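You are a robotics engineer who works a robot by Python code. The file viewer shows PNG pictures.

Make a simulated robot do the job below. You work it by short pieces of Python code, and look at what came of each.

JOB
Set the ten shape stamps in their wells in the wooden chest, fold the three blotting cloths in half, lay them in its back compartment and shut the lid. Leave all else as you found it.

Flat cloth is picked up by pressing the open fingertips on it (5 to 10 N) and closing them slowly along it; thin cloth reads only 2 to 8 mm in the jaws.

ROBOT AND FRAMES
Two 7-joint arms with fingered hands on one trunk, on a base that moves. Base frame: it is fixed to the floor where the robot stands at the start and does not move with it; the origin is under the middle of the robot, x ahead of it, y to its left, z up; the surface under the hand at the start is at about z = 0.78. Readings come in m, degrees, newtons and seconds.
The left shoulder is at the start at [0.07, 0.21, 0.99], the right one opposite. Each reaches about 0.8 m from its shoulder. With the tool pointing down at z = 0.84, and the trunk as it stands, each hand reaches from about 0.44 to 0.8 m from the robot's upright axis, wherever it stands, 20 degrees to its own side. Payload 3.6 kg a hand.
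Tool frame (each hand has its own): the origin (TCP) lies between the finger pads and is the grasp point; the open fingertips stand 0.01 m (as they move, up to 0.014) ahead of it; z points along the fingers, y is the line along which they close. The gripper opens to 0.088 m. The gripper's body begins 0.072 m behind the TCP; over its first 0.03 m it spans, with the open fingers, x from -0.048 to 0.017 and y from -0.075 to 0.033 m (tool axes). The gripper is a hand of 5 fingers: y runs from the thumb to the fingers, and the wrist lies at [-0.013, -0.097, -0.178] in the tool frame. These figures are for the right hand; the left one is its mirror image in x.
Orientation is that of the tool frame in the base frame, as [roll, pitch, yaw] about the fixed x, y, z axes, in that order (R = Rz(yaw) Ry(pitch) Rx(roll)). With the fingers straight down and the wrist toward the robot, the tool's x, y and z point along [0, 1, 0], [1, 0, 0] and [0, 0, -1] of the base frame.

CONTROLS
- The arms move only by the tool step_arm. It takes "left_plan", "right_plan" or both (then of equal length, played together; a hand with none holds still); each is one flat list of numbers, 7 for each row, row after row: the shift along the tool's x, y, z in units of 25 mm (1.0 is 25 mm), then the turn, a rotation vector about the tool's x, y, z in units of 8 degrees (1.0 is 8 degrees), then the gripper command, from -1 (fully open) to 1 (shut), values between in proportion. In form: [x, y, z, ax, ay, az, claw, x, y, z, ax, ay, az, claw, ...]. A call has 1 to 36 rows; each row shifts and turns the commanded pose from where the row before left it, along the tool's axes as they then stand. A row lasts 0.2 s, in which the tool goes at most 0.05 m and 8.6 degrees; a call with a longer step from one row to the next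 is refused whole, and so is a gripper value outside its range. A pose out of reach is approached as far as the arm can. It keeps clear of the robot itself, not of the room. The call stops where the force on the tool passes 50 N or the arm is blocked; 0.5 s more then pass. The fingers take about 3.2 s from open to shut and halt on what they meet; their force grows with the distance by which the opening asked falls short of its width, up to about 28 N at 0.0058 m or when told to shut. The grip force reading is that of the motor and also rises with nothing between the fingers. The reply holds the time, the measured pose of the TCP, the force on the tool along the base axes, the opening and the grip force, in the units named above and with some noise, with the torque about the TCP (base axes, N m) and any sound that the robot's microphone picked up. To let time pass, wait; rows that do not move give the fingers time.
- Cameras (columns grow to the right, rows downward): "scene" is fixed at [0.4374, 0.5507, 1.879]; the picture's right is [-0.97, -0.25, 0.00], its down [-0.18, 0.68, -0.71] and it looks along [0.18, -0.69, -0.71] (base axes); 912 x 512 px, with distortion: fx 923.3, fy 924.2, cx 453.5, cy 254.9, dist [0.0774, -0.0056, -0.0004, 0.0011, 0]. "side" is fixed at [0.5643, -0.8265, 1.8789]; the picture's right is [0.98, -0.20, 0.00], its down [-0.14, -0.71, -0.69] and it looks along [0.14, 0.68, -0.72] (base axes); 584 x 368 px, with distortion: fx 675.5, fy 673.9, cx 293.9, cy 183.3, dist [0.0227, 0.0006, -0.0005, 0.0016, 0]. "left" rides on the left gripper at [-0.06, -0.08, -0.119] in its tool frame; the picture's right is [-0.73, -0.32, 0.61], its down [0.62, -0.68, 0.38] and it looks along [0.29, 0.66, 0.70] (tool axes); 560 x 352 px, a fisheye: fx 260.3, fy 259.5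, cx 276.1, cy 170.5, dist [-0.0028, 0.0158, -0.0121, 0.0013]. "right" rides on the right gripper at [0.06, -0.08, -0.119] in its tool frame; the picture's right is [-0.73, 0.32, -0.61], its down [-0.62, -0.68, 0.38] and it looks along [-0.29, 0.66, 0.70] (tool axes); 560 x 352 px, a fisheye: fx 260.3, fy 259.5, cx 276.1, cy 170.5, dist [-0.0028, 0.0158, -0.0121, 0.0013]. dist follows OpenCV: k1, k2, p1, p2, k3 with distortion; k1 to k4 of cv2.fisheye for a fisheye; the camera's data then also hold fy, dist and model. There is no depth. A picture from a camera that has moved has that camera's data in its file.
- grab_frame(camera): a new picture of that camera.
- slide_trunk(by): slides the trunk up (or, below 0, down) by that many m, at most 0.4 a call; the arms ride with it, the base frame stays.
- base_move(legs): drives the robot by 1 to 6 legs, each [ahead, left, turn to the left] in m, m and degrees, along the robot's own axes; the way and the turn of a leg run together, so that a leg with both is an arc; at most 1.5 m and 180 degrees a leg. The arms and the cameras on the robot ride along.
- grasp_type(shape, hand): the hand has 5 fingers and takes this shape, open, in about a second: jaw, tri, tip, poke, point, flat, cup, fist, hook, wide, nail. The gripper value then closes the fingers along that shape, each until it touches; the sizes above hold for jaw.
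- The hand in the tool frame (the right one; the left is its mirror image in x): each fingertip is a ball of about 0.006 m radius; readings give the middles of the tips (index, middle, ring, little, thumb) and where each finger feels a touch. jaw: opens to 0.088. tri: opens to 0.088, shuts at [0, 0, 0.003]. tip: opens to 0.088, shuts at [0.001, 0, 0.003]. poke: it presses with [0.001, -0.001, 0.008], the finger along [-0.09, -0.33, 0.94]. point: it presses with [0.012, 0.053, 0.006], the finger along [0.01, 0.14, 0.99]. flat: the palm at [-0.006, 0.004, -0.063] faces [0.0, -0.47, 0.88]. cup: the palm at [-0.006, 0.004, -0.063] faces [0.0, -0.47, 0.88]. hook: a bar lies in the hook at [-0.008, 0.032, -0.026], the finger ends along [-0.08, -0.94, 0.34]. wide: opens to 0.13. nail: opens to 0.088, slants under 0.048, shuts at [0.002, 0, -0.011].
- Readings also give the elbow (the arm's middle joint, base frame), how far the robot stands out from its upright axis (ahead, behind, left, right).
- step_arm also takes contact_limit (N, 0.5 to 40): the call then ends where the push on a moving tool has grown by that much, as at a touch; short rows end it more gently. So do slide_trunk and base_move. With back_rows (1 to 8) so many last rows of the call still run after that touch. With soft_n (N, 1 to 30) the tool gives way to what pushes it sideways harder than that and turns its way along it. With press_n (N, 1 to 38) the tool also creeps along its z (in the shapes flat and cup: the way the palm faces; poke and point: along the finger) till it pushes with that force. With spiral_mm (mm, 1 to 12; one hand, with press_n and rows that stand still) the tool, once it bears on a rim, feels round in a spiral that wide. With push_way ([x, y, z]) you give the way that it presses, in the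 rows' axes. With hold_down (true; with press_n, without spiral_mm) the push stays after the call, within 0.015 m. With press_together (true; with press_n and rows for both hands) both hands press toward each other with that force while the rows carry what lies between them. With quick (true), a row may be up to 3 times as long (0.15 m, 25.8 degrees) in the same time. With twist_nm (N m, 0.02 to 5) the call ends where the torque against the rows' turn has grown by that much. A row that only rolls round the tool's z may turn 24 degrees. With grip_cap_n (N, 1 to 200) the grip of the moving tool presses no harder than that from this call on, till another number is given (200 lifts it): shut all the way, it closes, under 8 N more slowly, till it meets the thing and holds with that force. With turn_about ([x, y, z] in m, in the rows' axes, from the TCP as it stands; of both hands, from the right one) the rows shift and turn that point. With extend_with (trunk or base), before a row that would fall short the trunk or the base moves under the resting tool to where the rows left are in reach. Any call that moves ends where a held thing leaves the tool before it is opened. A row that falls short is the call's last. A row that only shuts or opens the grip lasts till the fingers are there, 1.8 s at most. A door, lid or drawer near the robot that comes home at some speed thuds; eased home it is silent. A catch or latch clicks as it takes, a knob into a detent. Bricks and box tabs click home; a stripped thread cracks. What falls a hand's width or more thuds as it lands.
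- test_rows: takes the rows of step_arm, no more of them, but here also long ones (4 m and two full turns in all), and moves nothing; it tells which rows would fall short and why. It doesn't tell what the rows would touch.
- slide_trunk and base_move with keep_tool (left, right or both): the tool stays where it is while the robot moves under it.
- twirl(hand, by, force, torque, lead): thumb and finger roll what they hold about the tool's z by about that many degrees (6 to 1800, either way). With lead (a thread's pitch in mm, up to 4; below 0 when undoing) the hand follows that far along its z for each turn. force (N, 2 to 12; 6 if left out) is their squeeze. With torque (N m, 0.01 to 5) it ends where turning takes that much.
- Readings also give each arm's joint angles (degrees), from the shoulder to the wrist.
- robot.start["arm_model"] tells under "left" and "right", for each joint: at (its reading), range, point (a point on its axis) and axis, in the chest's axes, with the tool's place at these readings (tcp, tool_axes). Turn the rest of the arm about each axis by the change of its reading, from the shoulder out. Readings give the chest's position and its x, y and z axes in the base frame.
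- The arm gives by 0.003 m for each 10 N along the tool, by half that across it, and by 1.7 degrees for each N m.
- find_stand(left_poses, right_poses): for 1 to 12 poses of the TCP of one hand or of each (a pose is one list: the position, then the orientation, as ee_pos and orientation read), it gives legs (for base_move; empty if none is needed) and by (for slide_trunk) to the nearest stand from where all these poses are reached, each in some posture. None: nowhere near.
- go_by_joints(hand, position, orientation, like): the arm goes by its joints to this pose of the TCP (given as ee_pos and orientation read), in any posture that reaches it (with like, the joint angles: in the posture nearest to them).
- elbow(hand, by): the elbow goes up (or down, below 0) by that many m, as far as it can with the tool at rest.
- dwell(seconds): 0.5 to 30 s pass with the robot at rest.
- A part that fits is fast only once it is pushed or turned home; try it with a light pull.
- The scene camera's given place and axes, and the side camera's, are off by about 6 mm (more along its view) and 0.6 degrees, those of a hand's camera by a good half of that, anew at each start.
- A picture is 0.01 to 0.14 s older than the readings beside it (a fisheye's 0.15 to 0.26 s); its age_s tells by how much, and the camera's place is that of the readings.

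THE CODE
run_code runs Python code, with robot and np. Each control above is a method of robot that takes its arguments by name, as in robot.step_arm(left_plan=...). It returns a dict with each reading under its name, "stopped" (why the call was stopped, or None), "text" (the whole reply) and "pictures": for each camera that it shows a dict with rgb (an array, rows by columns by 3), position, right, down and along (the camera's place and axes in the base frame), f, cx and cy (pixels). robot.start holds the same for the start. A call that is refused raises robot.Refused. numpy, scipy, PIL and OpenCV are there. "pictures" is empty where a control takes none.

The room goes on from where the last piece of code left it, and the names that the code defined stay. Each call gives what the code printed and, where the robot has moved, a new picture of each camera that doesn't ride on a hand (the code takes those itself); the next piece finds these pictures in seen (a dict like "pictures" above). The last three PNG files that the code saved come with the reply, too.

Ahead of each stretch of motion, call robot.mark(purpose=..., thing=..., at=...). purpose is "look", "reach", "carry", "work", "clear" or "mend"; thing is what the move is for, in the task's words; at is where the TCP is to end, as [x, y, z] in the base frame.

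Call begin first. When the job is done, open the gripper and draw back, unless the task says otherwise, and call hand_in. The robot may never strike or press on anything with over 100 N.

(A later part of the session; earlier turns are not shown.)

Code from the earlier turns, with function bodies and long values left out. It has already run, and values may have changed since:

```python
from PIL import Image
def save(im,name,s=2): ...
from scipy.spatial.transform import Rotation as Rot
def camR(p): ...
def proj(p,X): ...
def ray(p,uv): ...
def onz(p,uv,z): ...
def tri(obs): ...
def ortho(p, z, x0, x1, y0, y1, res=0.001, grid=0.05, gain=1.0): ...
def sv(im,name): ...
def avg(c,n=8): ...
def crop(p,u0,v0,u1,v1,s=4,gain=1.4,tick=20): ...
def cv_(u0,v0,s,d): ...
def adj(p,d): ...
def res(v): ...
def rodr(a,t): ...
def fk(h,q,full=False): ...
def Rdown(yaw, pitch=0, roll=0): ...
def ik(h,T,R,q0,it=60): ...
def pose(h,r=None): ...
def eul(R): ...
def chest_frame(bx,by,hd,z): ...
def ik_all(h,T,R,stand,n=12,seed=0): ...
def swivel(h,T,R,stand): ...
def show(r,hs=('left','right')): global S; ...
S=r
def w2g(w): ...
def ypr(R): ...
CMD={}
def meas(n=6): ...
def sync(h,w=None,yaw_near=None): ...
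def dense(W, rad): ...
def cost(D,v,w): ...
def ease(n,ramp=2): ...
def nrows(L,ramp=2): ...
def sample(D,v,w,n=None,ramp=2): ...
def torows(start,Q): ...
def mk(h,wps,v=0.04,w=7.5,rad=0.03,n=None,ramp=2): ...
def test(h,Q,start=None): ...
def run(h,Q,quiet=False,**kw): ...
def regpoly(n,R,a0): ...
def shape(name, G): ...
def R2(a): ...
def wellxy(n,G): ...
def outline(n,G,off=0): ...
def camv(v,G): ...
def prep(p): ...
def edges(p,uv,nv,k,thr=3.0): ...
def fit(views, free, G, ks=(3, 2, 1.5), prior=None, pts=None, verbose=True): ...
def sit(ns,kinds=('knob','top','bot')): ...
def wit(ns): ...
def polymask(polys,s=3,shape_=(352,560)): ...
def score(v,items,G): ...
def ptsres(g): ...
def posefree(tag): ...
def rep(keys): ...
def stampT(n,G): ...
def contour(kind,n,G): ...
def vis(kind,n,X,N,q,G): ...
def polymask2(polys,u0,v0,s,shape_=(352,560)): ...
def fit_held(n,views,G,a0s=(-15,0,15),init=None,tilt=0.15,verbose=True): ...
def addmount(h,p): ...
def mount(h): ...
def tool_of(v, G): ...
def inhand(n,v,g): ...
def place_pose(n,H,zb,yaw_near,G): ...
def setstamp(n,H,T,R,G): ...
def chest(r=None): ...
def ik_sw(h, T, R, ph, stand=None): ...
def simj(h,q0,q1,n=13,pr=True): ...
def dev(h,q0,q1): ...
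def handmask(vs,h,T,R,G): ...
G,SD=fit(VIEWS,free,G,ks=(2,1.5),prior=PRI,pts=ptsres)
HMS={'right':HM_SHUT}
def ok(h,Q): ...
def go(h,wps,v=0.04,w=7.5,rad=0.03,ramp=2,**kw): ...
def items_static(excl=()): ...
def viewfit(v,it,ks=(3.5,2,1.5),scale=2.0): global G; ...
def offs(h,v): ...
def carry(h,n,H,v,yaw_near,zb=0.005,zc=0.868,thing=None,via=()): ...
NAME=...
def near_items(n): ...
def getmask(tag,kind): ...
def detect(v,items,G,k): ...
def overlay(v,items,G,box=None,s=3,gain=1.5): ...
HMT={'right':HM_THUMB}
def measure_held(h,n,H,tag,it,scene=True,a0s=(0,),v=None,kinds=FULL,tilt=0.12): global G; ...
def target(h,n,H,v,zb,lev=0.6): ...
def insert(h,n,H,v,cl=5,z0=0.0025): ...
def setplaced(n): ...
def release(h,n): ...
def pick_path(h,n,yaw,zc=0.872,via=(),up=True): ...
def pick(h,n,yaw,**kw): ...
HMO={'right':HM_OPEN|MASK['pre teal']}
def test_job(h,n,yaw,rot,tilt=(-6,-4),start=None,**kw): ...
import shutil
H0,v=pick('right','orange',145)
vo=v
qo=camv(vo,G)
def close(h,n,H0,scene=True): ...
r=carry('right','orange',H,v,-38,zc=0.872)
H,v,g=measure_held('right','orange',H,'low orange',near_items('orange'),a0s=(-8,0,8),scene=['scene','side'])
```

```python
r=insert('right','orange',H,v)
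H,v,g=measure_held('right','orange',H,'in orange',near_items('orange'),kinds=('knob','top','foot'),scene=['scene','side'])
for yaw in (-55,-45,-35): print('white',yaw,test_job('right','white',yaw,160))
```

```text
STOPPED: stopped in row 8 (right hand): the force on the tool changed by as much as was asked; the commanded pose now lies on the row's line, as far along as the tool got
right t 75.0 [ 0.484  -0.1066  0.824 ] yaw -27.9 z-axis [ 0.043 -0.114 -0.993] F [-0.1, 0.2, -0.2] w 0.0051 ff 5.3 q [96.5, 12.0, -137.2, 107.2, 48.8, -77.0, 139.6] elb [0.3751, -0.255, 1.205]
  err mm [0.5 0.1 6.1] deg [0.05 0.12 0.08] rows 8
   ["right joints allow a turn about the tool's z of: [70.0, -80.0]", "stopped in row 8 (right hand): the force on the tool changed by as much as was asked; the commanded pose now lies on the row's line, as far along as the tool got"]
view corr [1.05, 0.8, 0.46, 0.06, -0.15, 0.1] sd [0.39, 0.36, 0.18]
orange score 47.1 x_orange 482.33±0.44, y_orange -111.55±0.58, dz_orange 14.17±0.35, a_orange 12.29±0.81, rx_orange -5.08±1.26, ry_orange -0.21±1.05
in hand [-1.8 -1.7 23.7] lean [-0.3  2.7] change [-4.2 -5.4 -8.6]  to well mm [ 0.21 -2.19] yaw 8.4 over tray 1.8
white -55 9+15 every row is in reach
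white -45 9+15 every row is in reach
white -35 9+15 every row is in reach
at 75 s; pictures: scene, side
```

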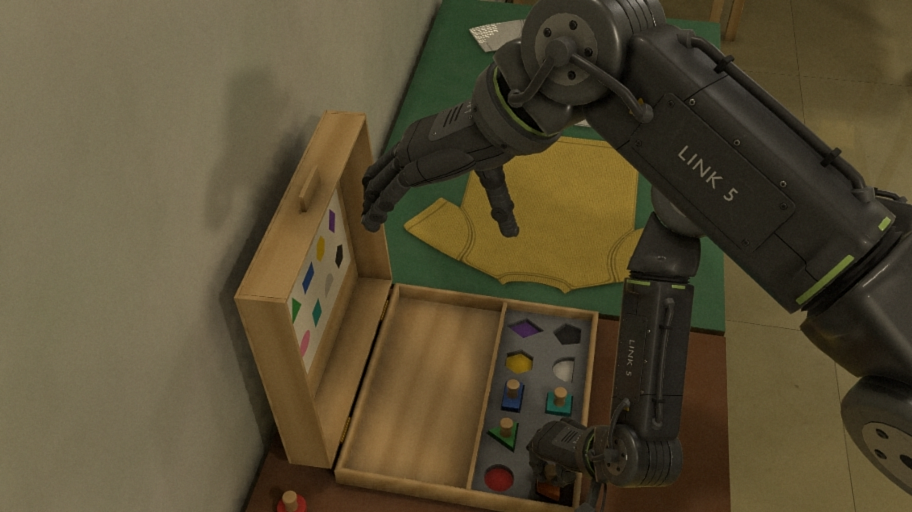

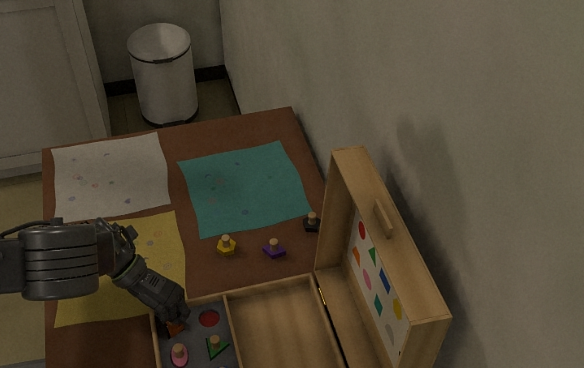

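View /workdir/runs/start0/held.png

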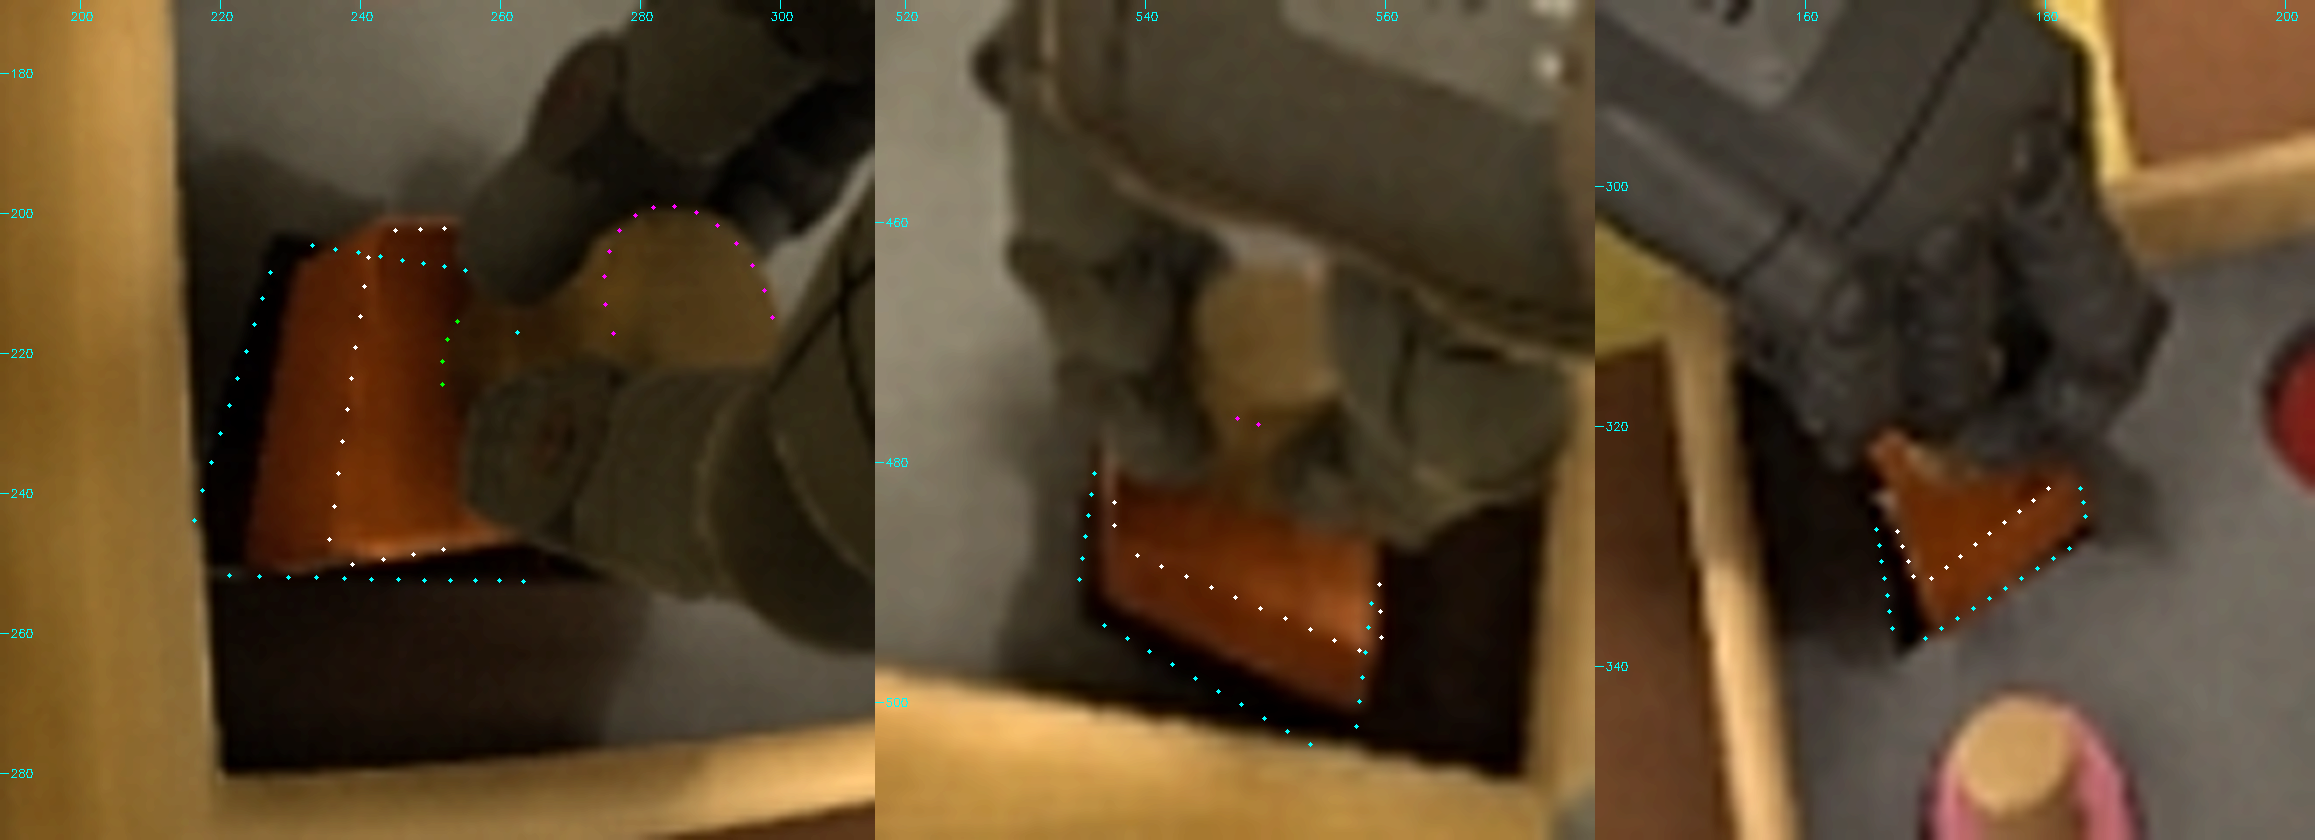

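```python
robot.mark(purpose='mend',thing=NAME['orange'],at=[0.484,-0.107,0.817])
H,v,g=measure_held('right','orange',H,'in orange',[],v=v,scene=['scene','side'])
r=insert('right','orange',H,v,z0=0.002)
H,v,g=measure_held('right','orange',H,'in2 orange',near_items('orange'),kinds=('knob','top','foot'),scene=['scene','side'],a0s=(-8,0,8))
shutil.copy('held.png','h2.png')
```

```text
orange score 66.9 x_orange 482.00±0.34, y_orange -110.05±0.33, dz_orange 13.96±0.31, a_orange 11.36±0.77, rx_orange -0.70±0.88, ry_orange 0.33±0.89
in hand [-0.6 -2.7 23.7] lean [-3.9  5.2] change [2.6 3.5 1.1]  to well mm [-0.12 -0.7 ] yaw 7.5 over tray 1.6
STOPPED: stopped in row 7 (right hand): the force on the tool changed by as much as was asked; the commanded pose now lies on the row's line, as far along as the tool got
right t 77.2 [ 0.4831 -0.106   0.8194] yaw -35.5 z-axis [ 0.031 -0.117 -0.993] F [-1.0, 2.1, 2.5] w 0.0057 ff 5.3 q [94.0, 11.1, -134.9, 103.8, 52.9, -80.7, 142.4] elb [0.376, -0.249, 1.193]
  err mm [-1.2  0.3  4.8] deg [-0.29  0.06 -0.09] rows 7
   ["right joints allow a turn about the tool's z of: [60.0, -90.0]", "stopped in row 7 (right hand): the force on the tool changed by as much as was asked; the commanded pose now lies on the row's line, as far along as the tool got"]
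view corr [1.27, 0.78, 0.07, 0.02, -0.06, 0.1] sd [0.41, 0.37, 0.23]
orange score 44.5 x_orange 481.13±0.39, y_orange -107.64±0.51, dz_orange 10.98±0.37, a_orange 0.99±0.88, rx_orange -0.76±0.94, ry_orange -3.30±0.94
in hand [ 0.5 -2.8 22.2] lean [-5.7  2.2] change [-2.7  1.6  3.2]  to well mm [-0.99  1.72] yaw -2.9 over tray -1.4
at 77 s; pictures: scene, side
```

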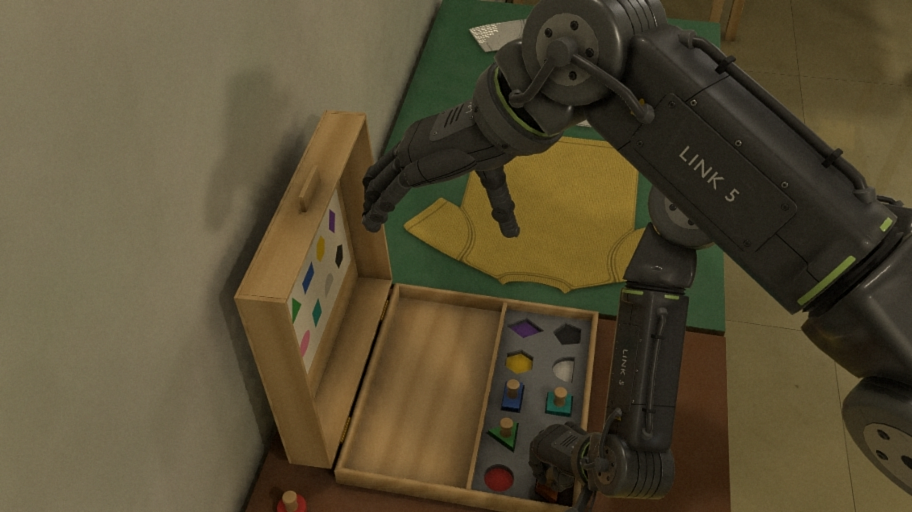

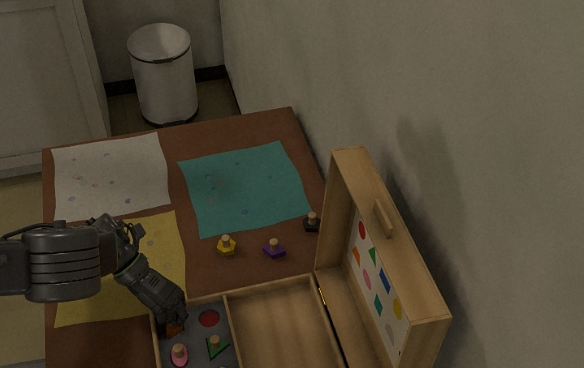

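View /workdir/runs/start0/held.png

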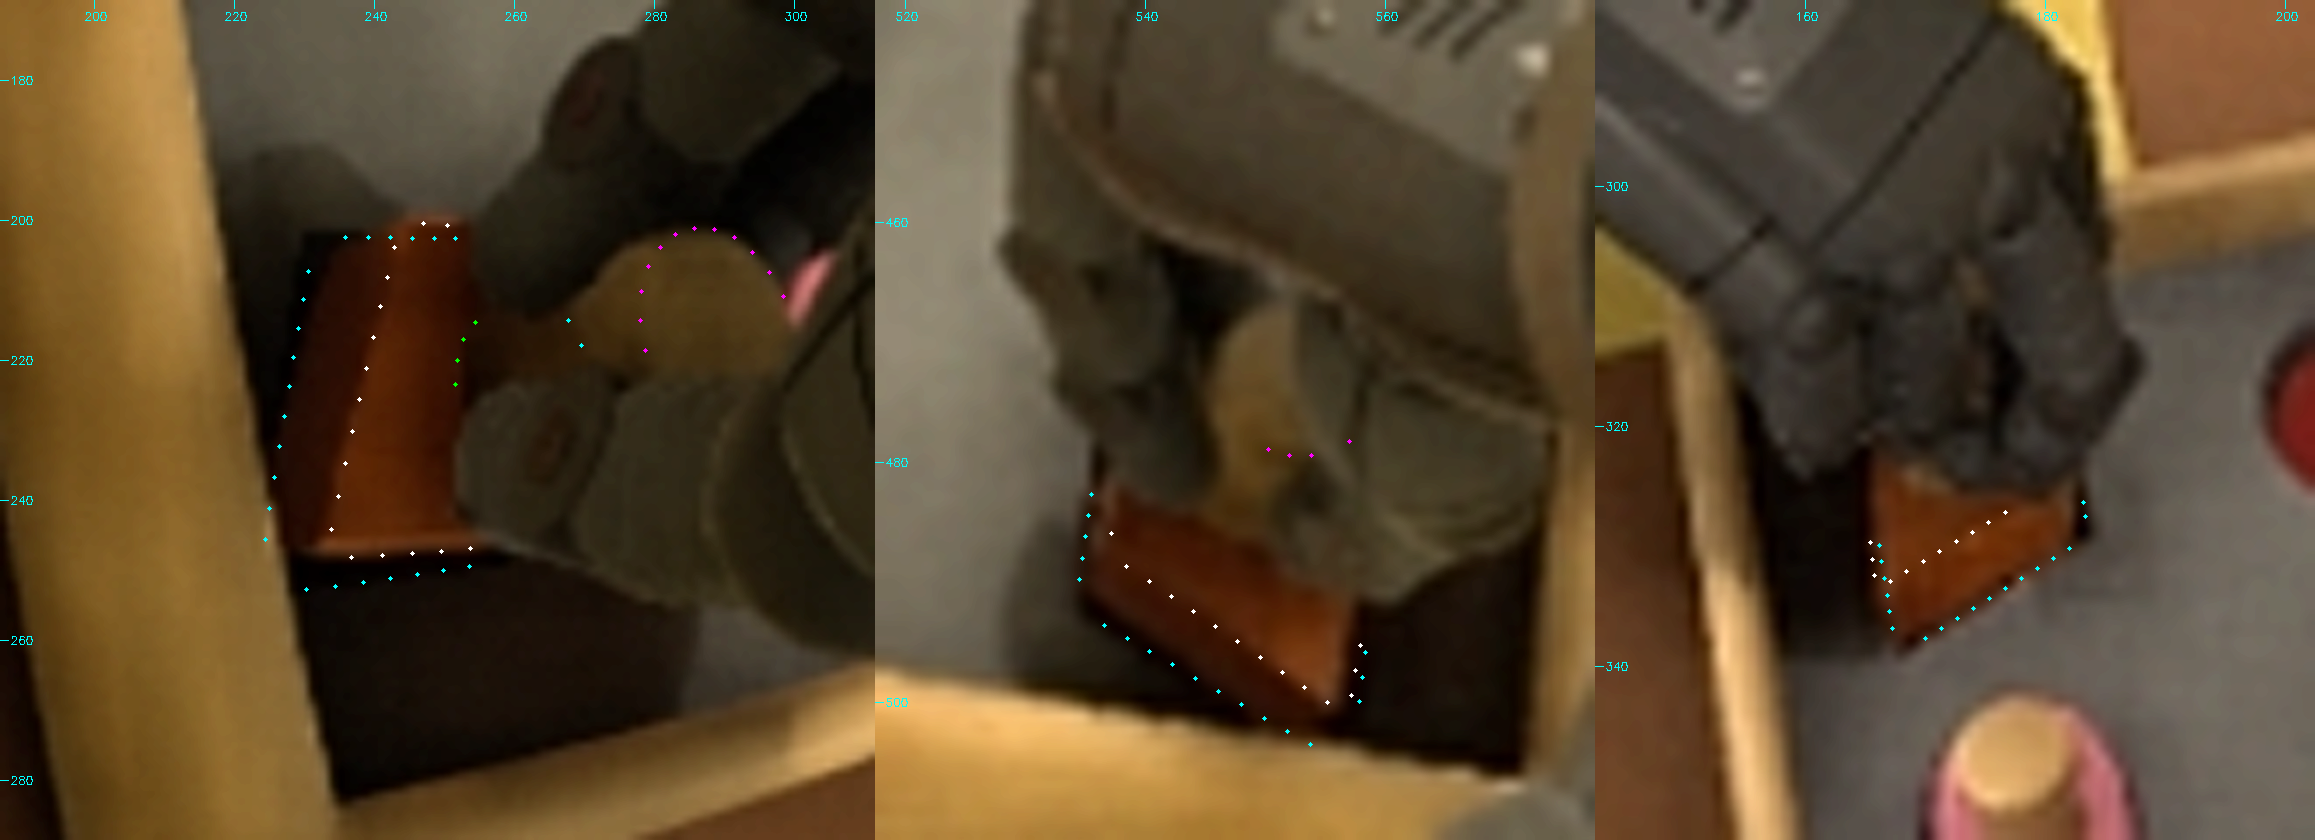

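```python
c=CMD['right'].copy(); t1=c+[0.001,0.0007,0.0005,2.5,0,0,0]
Q=np.array([t1,t1-[0,0,0.002,0,0,0,0],t1-[0,0,0.0045,0,0,0,0],t1-[0,0,0.0065,0,0,0,0]])
if ok('right',Q):
    r=run('right',Q,contact_limit=4)
    if r['stopped']: sync('right',0.0)
H,v,g=measure_held('right','orange',H,'in3 orange',near_items('orange'),kinds=('knob','top','foot'),scene=['scene','side'],a0s=(-4,4))
Image.open('held.png').resize((1736,630)).save('h2.png')
```

```text
STOPPED: stopped in row 4 (right hand): the force on the tool changed by as much as was asked; the commanded pose now lies on the row's line, as far along as the tool got
right t 78.7 [ 0.4844 -0.1051  0.8171] yaw -32.8 z-axis [ 0.035 -0.115 -0.993] F [-0.9, 1.6, 0.9] w 0.0057 ff 5.1 q [94.0, 11.4, -135.3, 104.3, 51.0, -79.6, 141.1] elb [0.375, -0.251, 1.192]
  err mm [0.3 0.2 3.7] deg [0.05 0.08 0.19] rows 4
   ["right joints allow a turn about the tool's z of: [60.0, -90.0]", "stopped in row 4 (right hand): the force on the tool changed by as much as was asked; the commanded pose now lies on the row's line, as far along as the tool got"]
view corr [1.25, 0.88, 0.18, -0.0, -0.08, 0.08] sd [0.42, 0.37, 0.22]
orange score 41.9 x_orange 482.17±0.40, y_orange -109.43±0.55, dz_orange 9.24±0.43, a_orange 0.80±1.00, rx_orange -2.94±0.87, ry_orange -1.10±0.84
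in hand [-1.8 -1.6 22. ] lean [-2.6  2.8] change [ 0.7 -3.2  2.7]  to well mm [ 0.05 -0.07] yaw -3.1 over tray -3.1
at 79 s; pictures: scene, side, h2.png
```

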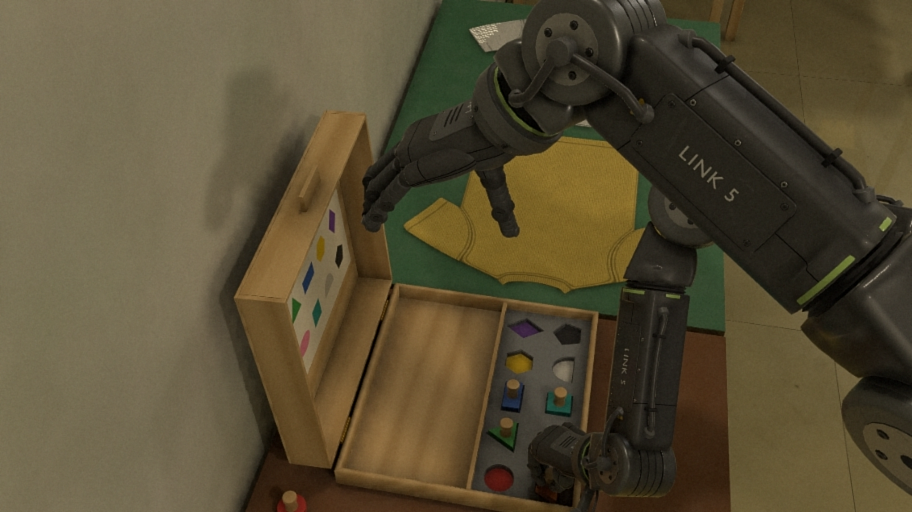

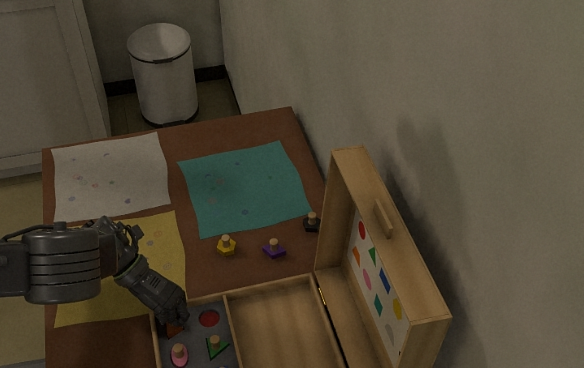

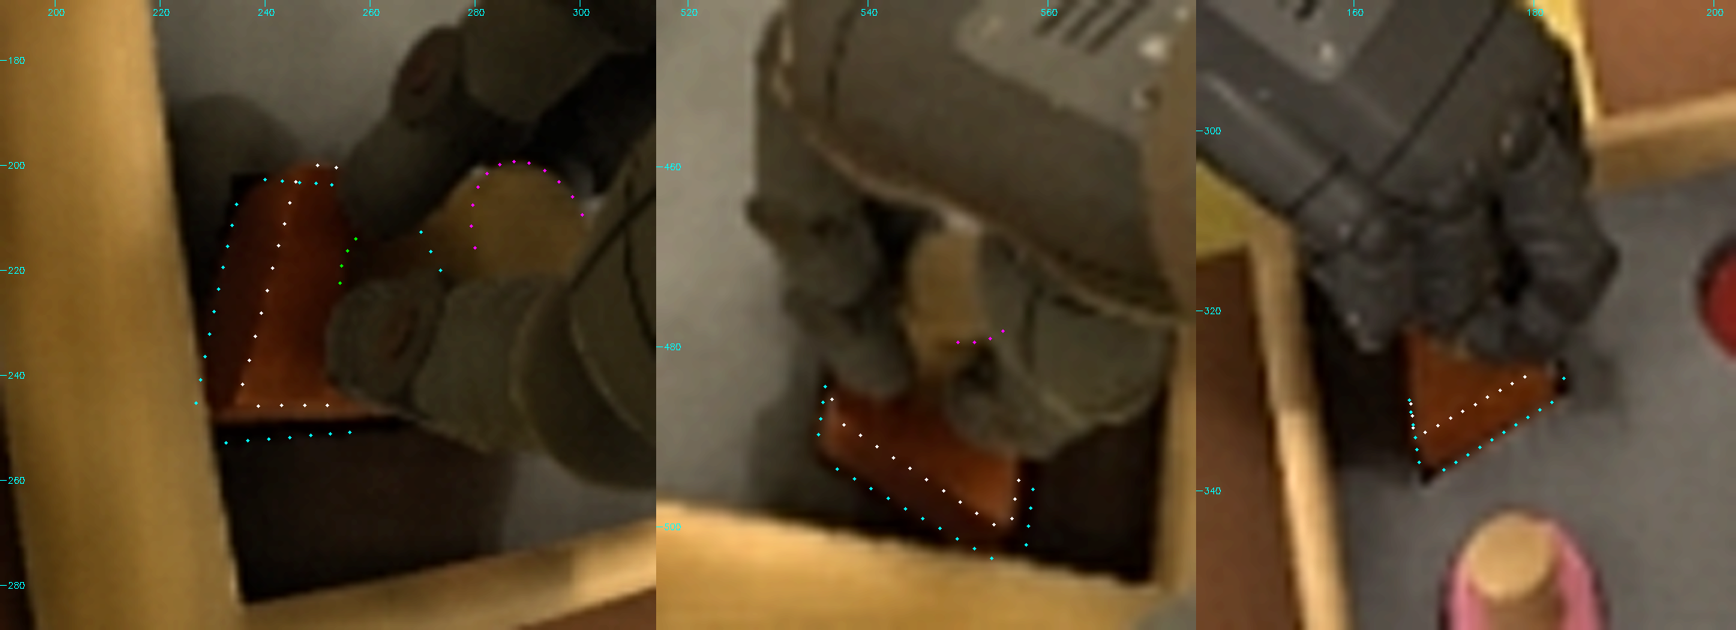

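```python
c=CMD['right'].copy()
robot.mark(purpose='clear',thing=NAME['orange'],at=[float(c[0]),float(c[1]),0.865])
r=run('right',np.array([np.r_[c[:6],0.026]]))
HMS['right'],keep=HMO['right'],HMS['right']; HMT['right'],keep2=HMO['right'],HMT['right']
T,R=pose('right'); Hs=(R.T@(np.r_[wellxy('orange',G),G['ztray']-0.005]-T),R.T@Rot.from_euler('z',G['tyaw']).as_matrix())
H_,v,g=measure_held('right','orange',Hs,'free orange',near_items('orange'),kinds=('knob','top','foot'),scene=['scene','side'],a0s=(-3,3))
HMS['right']=keep; HMT['right']=keep2
Image.open('held.png').resize((1736,630)).save('h2.png')
```

```text
right t 80.3 [ 0.4845 -0.1057  0.8166] yaw -32.8 z-axis [ 0.035 -0.115 -0.993] F [0.4, 0.5, 0.1] w 0.027 ff 0.0 q [93.9, 11.5, -135.4, 104.3, 50.8, -79.5, 141.2] elb [0.375, -0.251, 1.192]
  err mm [ 0.1 -0.6 -0.5] deg [0. 0. 0.] rows 1
   ["right joints allow a turn about the tool's z of: [60.0, -90.0]"]
view corr [1.47, 0.77, 0.55, 0.04, -0.13, 0.05] sd [0.38, 0.35, 0.2]
orange score 61.0 x_orange 482.07±0.23, y_orange -109.79±0.46, dz_orange 5.85±0.30, a_orange 3.41±0.67, rx_orange -0.26±0.91, ry_orange 0.71±0.48
in hand [-0.9 -2.7 24.7] lean [-3.9  5.8] change [ 0.6 -0.6  0.3]  to well mm [-0.05 -0.43] yaw -0.4 over tray -6.5
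at 80 s; pictures: scene, side, h2.png
```

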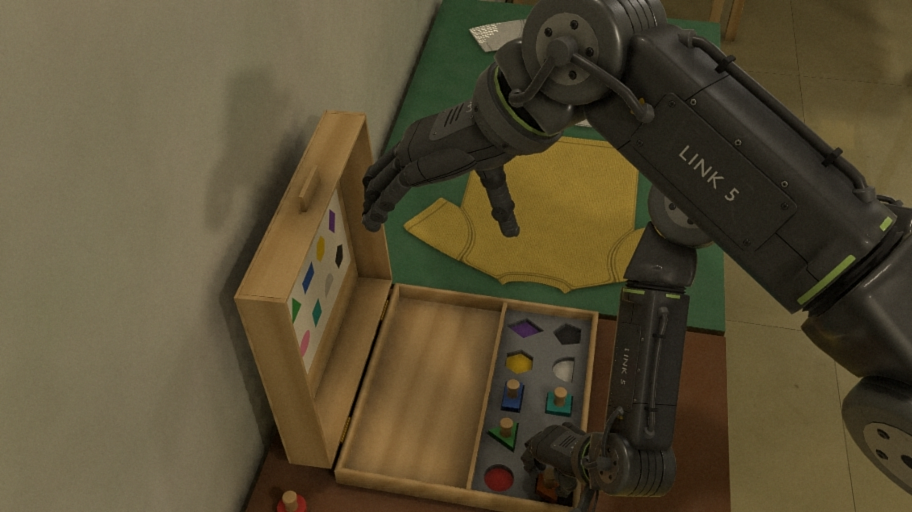

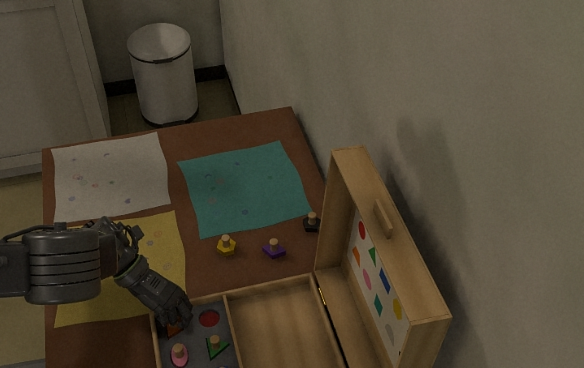

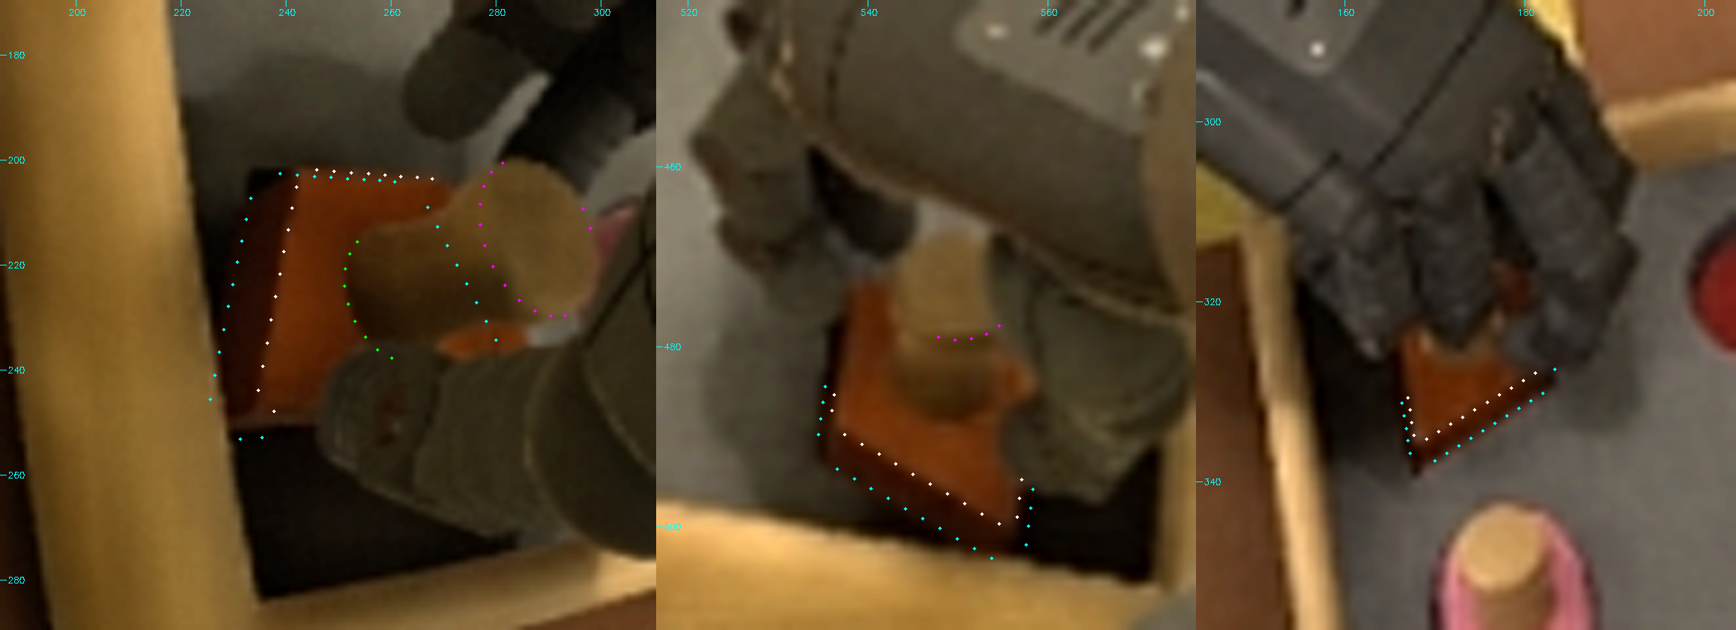

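```python
setplaced('orange')
H0,v=pick('right','white',-45)
assert np.hypot(*H0[0][:2])<0.004
H,v,g=close('right','white',H0)
assert S['right_finger_force']>3.5
r=carry('right','white',H,v,112,zc=0.872); print(r['right_fingertips'],r.get('right_touch'))
H,v,g=measure_held('right','white',H,'low white',near_items('white'),a0s=(-10,0,10))
```

```text
right t 83.5 [ 0.3989 -0.347   0.8124] yaw -45.1 z-axis [ 0.006  0.006 -1.   ] F [-0.6, 0.0, 0.6] w 0.0324 ff 0.1 q [92.1, 67.3, -137.4, 125.0, 24.5, -73.0, 129.3] elb [0.207, -0.486, 1.175]
  err mm [-0.5 -1.4 -1.5] deg [ 0.35 -0.35 -0.1 ] rows 13
   ["right joints allow a turn about the tool's z of: [60.0, -60.0]"]
view corr [1.17, 1.36, -0.12, -0.12, -0.23, 0.16] sd [0.29, 0.26, 0.23]
knob in tool [ 3.3  0.3 26.4]
right t 85.7 [ 0.4015 -0.3446  0.8122] yaw -45.1 z-axis [ 0.007  0.005 -1.   ] F [-0.2, 0.0, 0.5] w 0.0078 ff 5.0 q [90.5, 67.2, -135.2, 124.7, 24.7, -73.6, 128.7] elb [0.208, -0.485, 1.172]
  err mm [-0.5 -1.1 -1.7] deg [ 0.28 -0.42 -0.1 ] rows 2
   ["right joints allow a turn about the tool's z of: [60.0, -60.0]"]
[[0.0065, 0.0086, 0.004], [-0.0072, 0.0077, 0.0034], [-0.0212, -0.006, -0.0508], [-0.0297, -0.0072, -0.056], [0.0005, -0.0122, 0.0015]] [[0.0035, 0.0054, 0.002], [-0.0053, 0.0042, 0.0031], None, None, [0.0001, -0.0076, 0.0004]]
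view corr [0.9, 1.23, 0.85, -0.04, -0.22, 0.06] sd [0.47, 0.36, 0.31]
white score 57.1 x_white 399.86±0.28, y_white -345.11±0.46, dz_white 0.37±0.71, a_white -152.67±0.77, rx_white 0.47±1.14, ry_white 0.86±0.84
in hand [-0.  -1.2 25. ] lean [0.6 1.1] change [-4.1 -0.5  2.6]  to well mm [-95.27 -39.1 ] yaw -156.5 over tray -12.0
to [  0.4958  -0.3039   0.8299 111.4053  -1.1072   0.6297]
right t 91.4 [ 0.4952 -0.3049  0.8289] yaw 111.4 z-axis [-0.015  0.019 -1.   ] F [-0.2, 0.6, 0.4] w 0.0084 ff 4.7 q [79.7, 49.5, -110.5, 63.8, 136.7, -72.7, -113.6] elb [0.285, -0.426, 1.142]
  err mm [-0.6 -1.  -1. ] deg [ 0.26 -0.14 -0.01] rows 25
   ["right joints allow a turn about the tool's z of: [70.0, -20.0]"]
[[0.007, 0.0068, 0.0027], [-0.0081, 0.0086, 0.0034], [-0.0209, -0.0047, -0.0536], [-0.0315, -0.0052, -0.0573], [0.0006, -0.013, 0.0013]] [[0.0043, 0.0049, 0.0022], [-0.0045, 0.0052, 0.0031], None, None, [-0.0013, -0.0082, 0.001]]
view corr [-0.35, -1.24, 0.82, -0.14, -0.08, -0.07] sd [0.42, 0.38, 0.35]
white score 41.4 x_white 493.96±0.29, y_white -305.39±0.38, dz_white 17.47±0.37, a_white 5.63±0.85, rx_white -0.84±0.95, ry_white 1.43±0.71
in hand [ 0.3 -1.8 24.8] lean [-1.2  1.7] change [ 0.6  1.9 -1.7]  to well mm [-1.17  0.62] yaw 1.8 over tray 5.1
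at 91 s; pictures: scene, side, pre.png, grip.png, held.png
```

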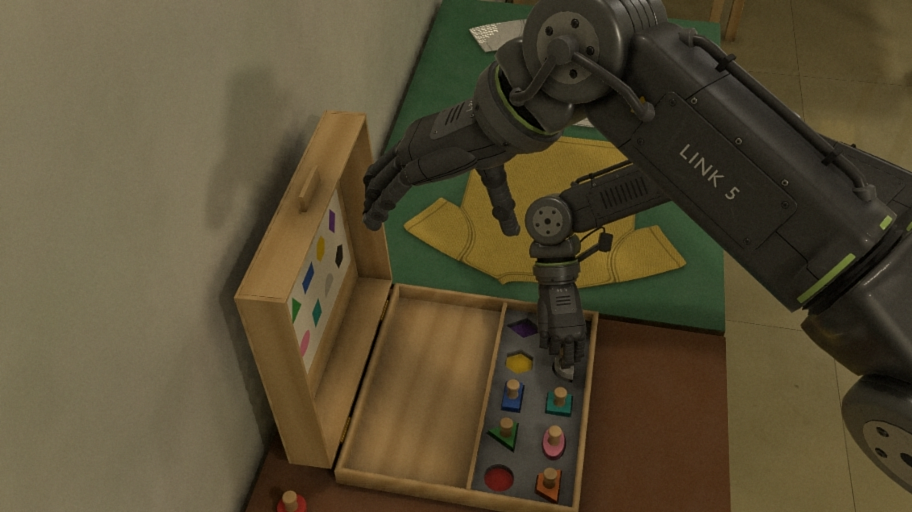

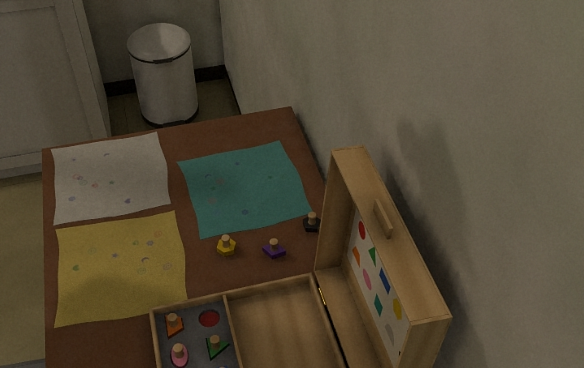

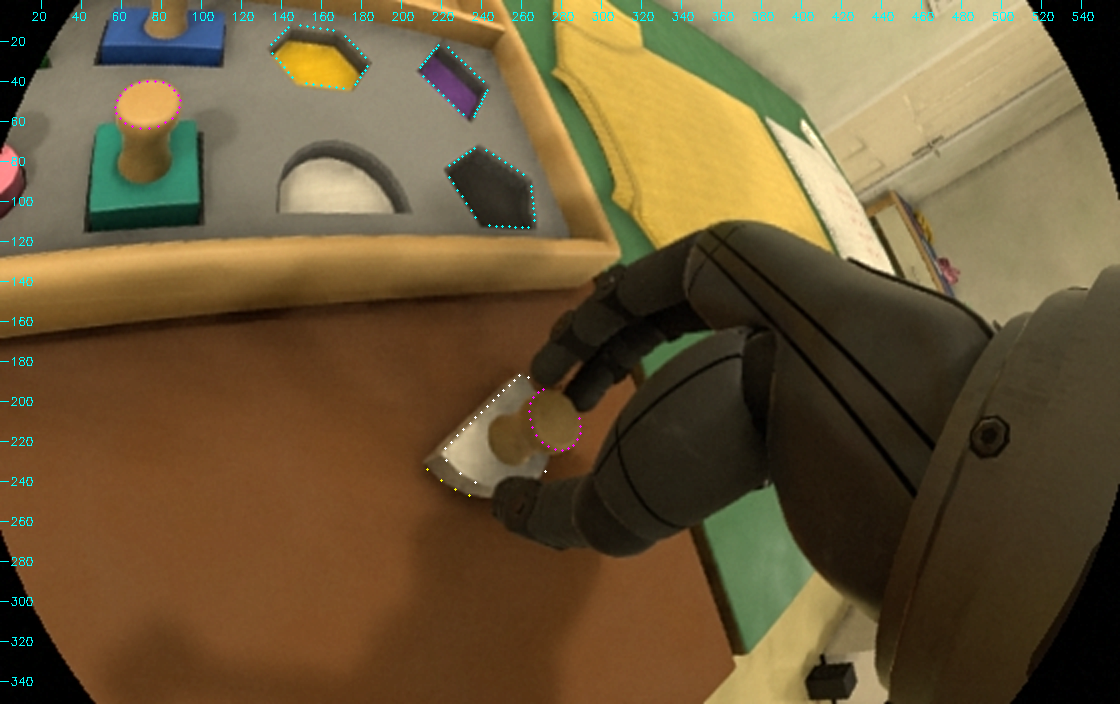

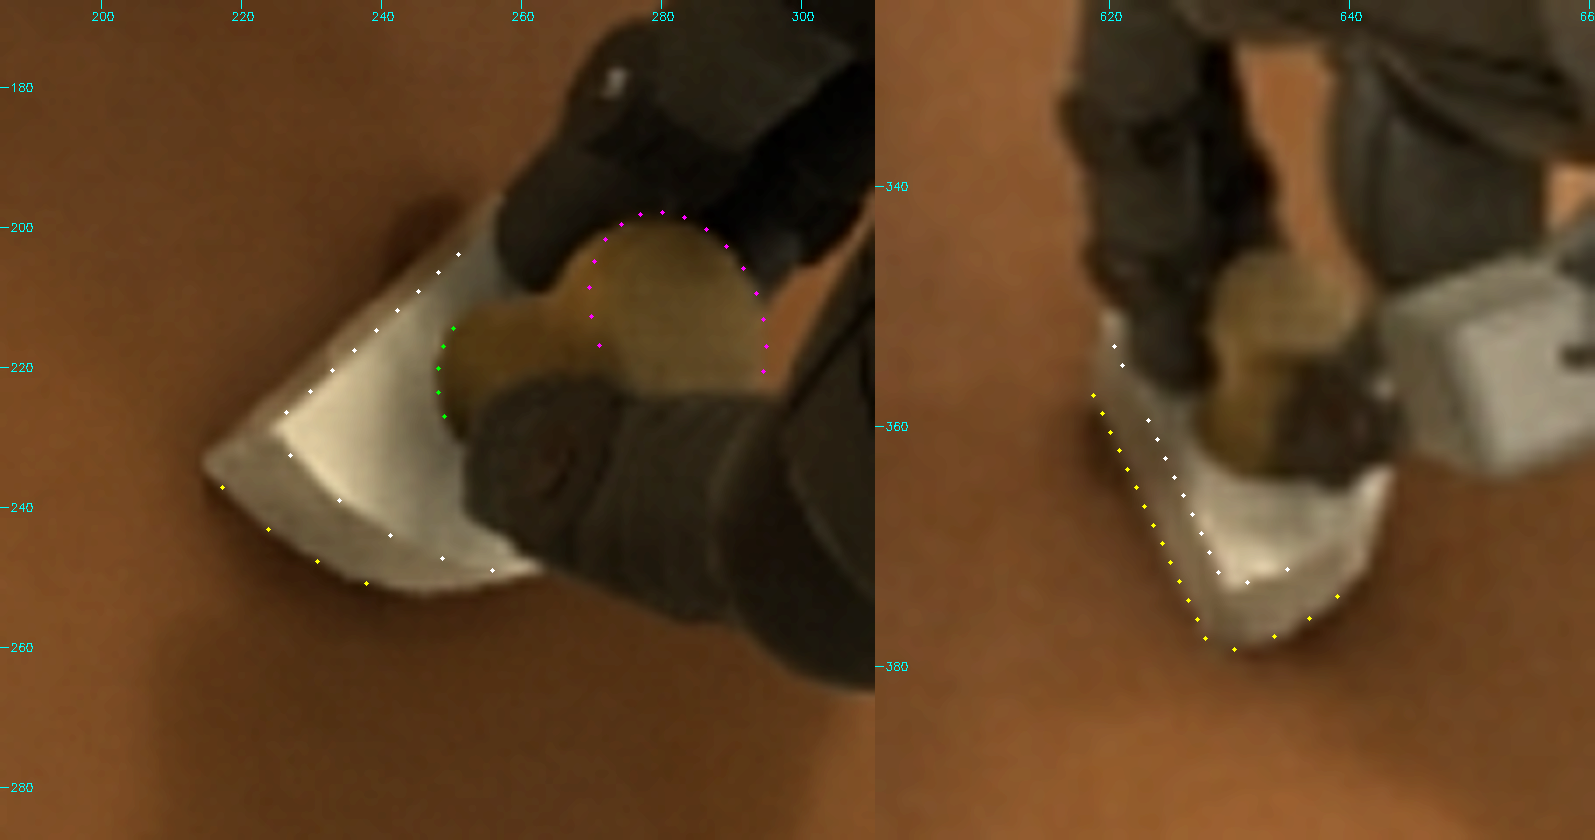

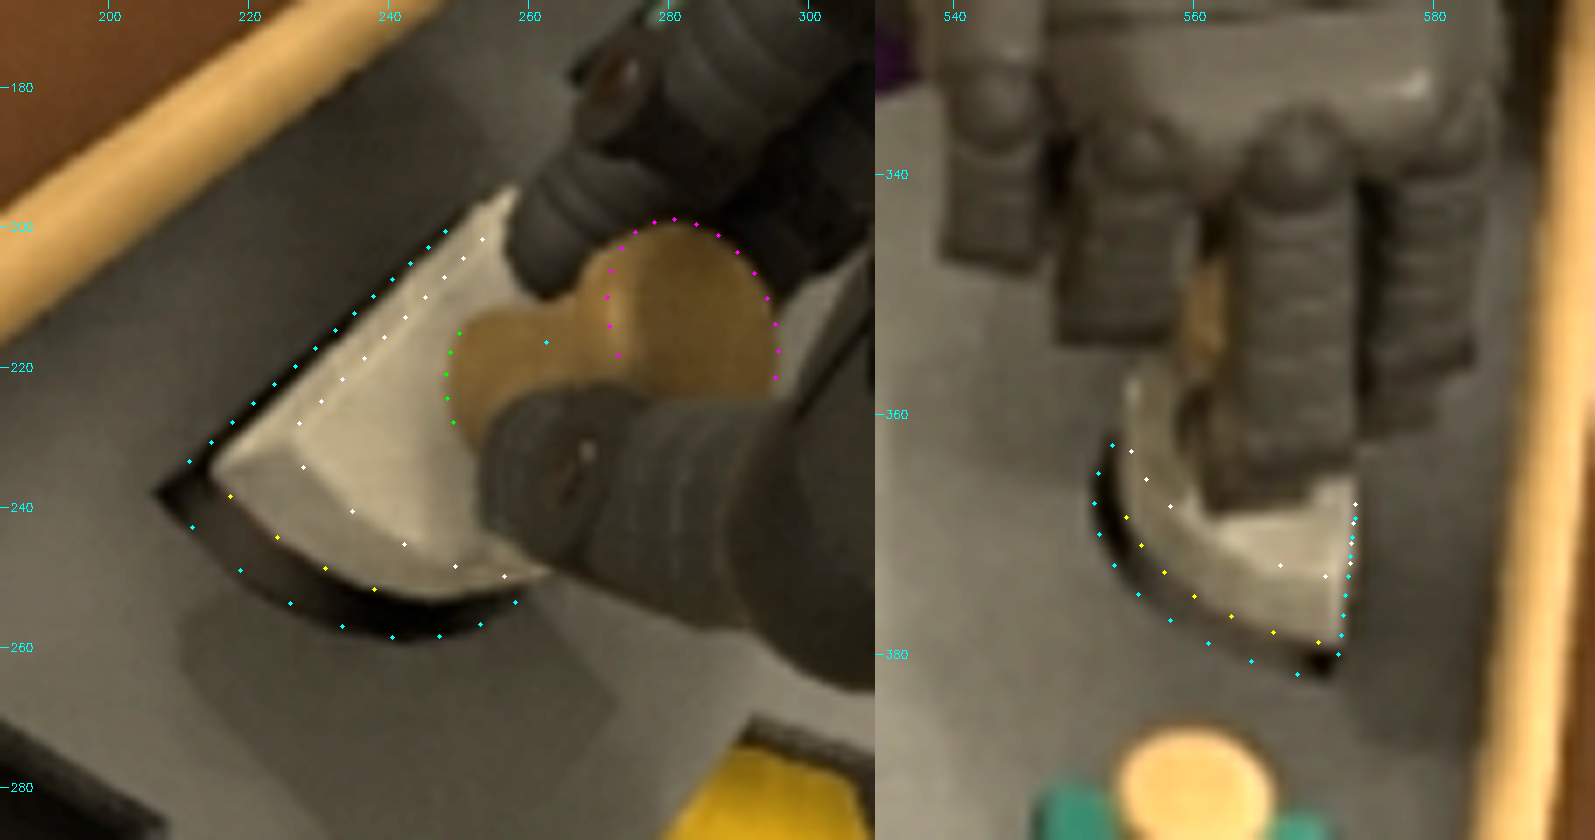

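```python
r=insert('right','white',H,v)
H,v,g=measure_held('right','white',H,'in white',near_items('white'),kinds=('knob','top','foot'))
```

```text
right t 92.7 [ 0.4965 -0.3066  0.8173] yaw 109.7 z-axis [ 0.002  0.025 -1.   ] F [0.0, -0.3, 1.7] w 0.0084 ff 4.9 q [77.7, 49.6, -109.6, 63.0, 137.0, -70.6, -114.3] elb [0.282, -0.426, 1.135]
  err mm [-0.1 -1.8  0.3] deg [ 0.12 -0.22  0.07] rows 5
   ["right joints allow a turn about the tool's z of: [70.0, -30.0]"]
view corr [0.47, -0.83, 0.8, -0.2, -0.07, 0.0] sd [0.4, 0.33, 0.27]
white score 37.8 x_white 496.25±0.28, y_white -306.05±0.62, dz_white 6.33±0.45, a_white 4.23±0.81, rx_white 0.63±1.12, ry_white 0.99±0.68
in hand [ 0.3 -1.3 24.8] lean [-1.4  0.5] change [-1.2  0.2 -0.2]  to well mm [ 1.12 -0.04] yaw 0.4 over tray -6.0
at 93 s; pictures: scene, side, held.png
```

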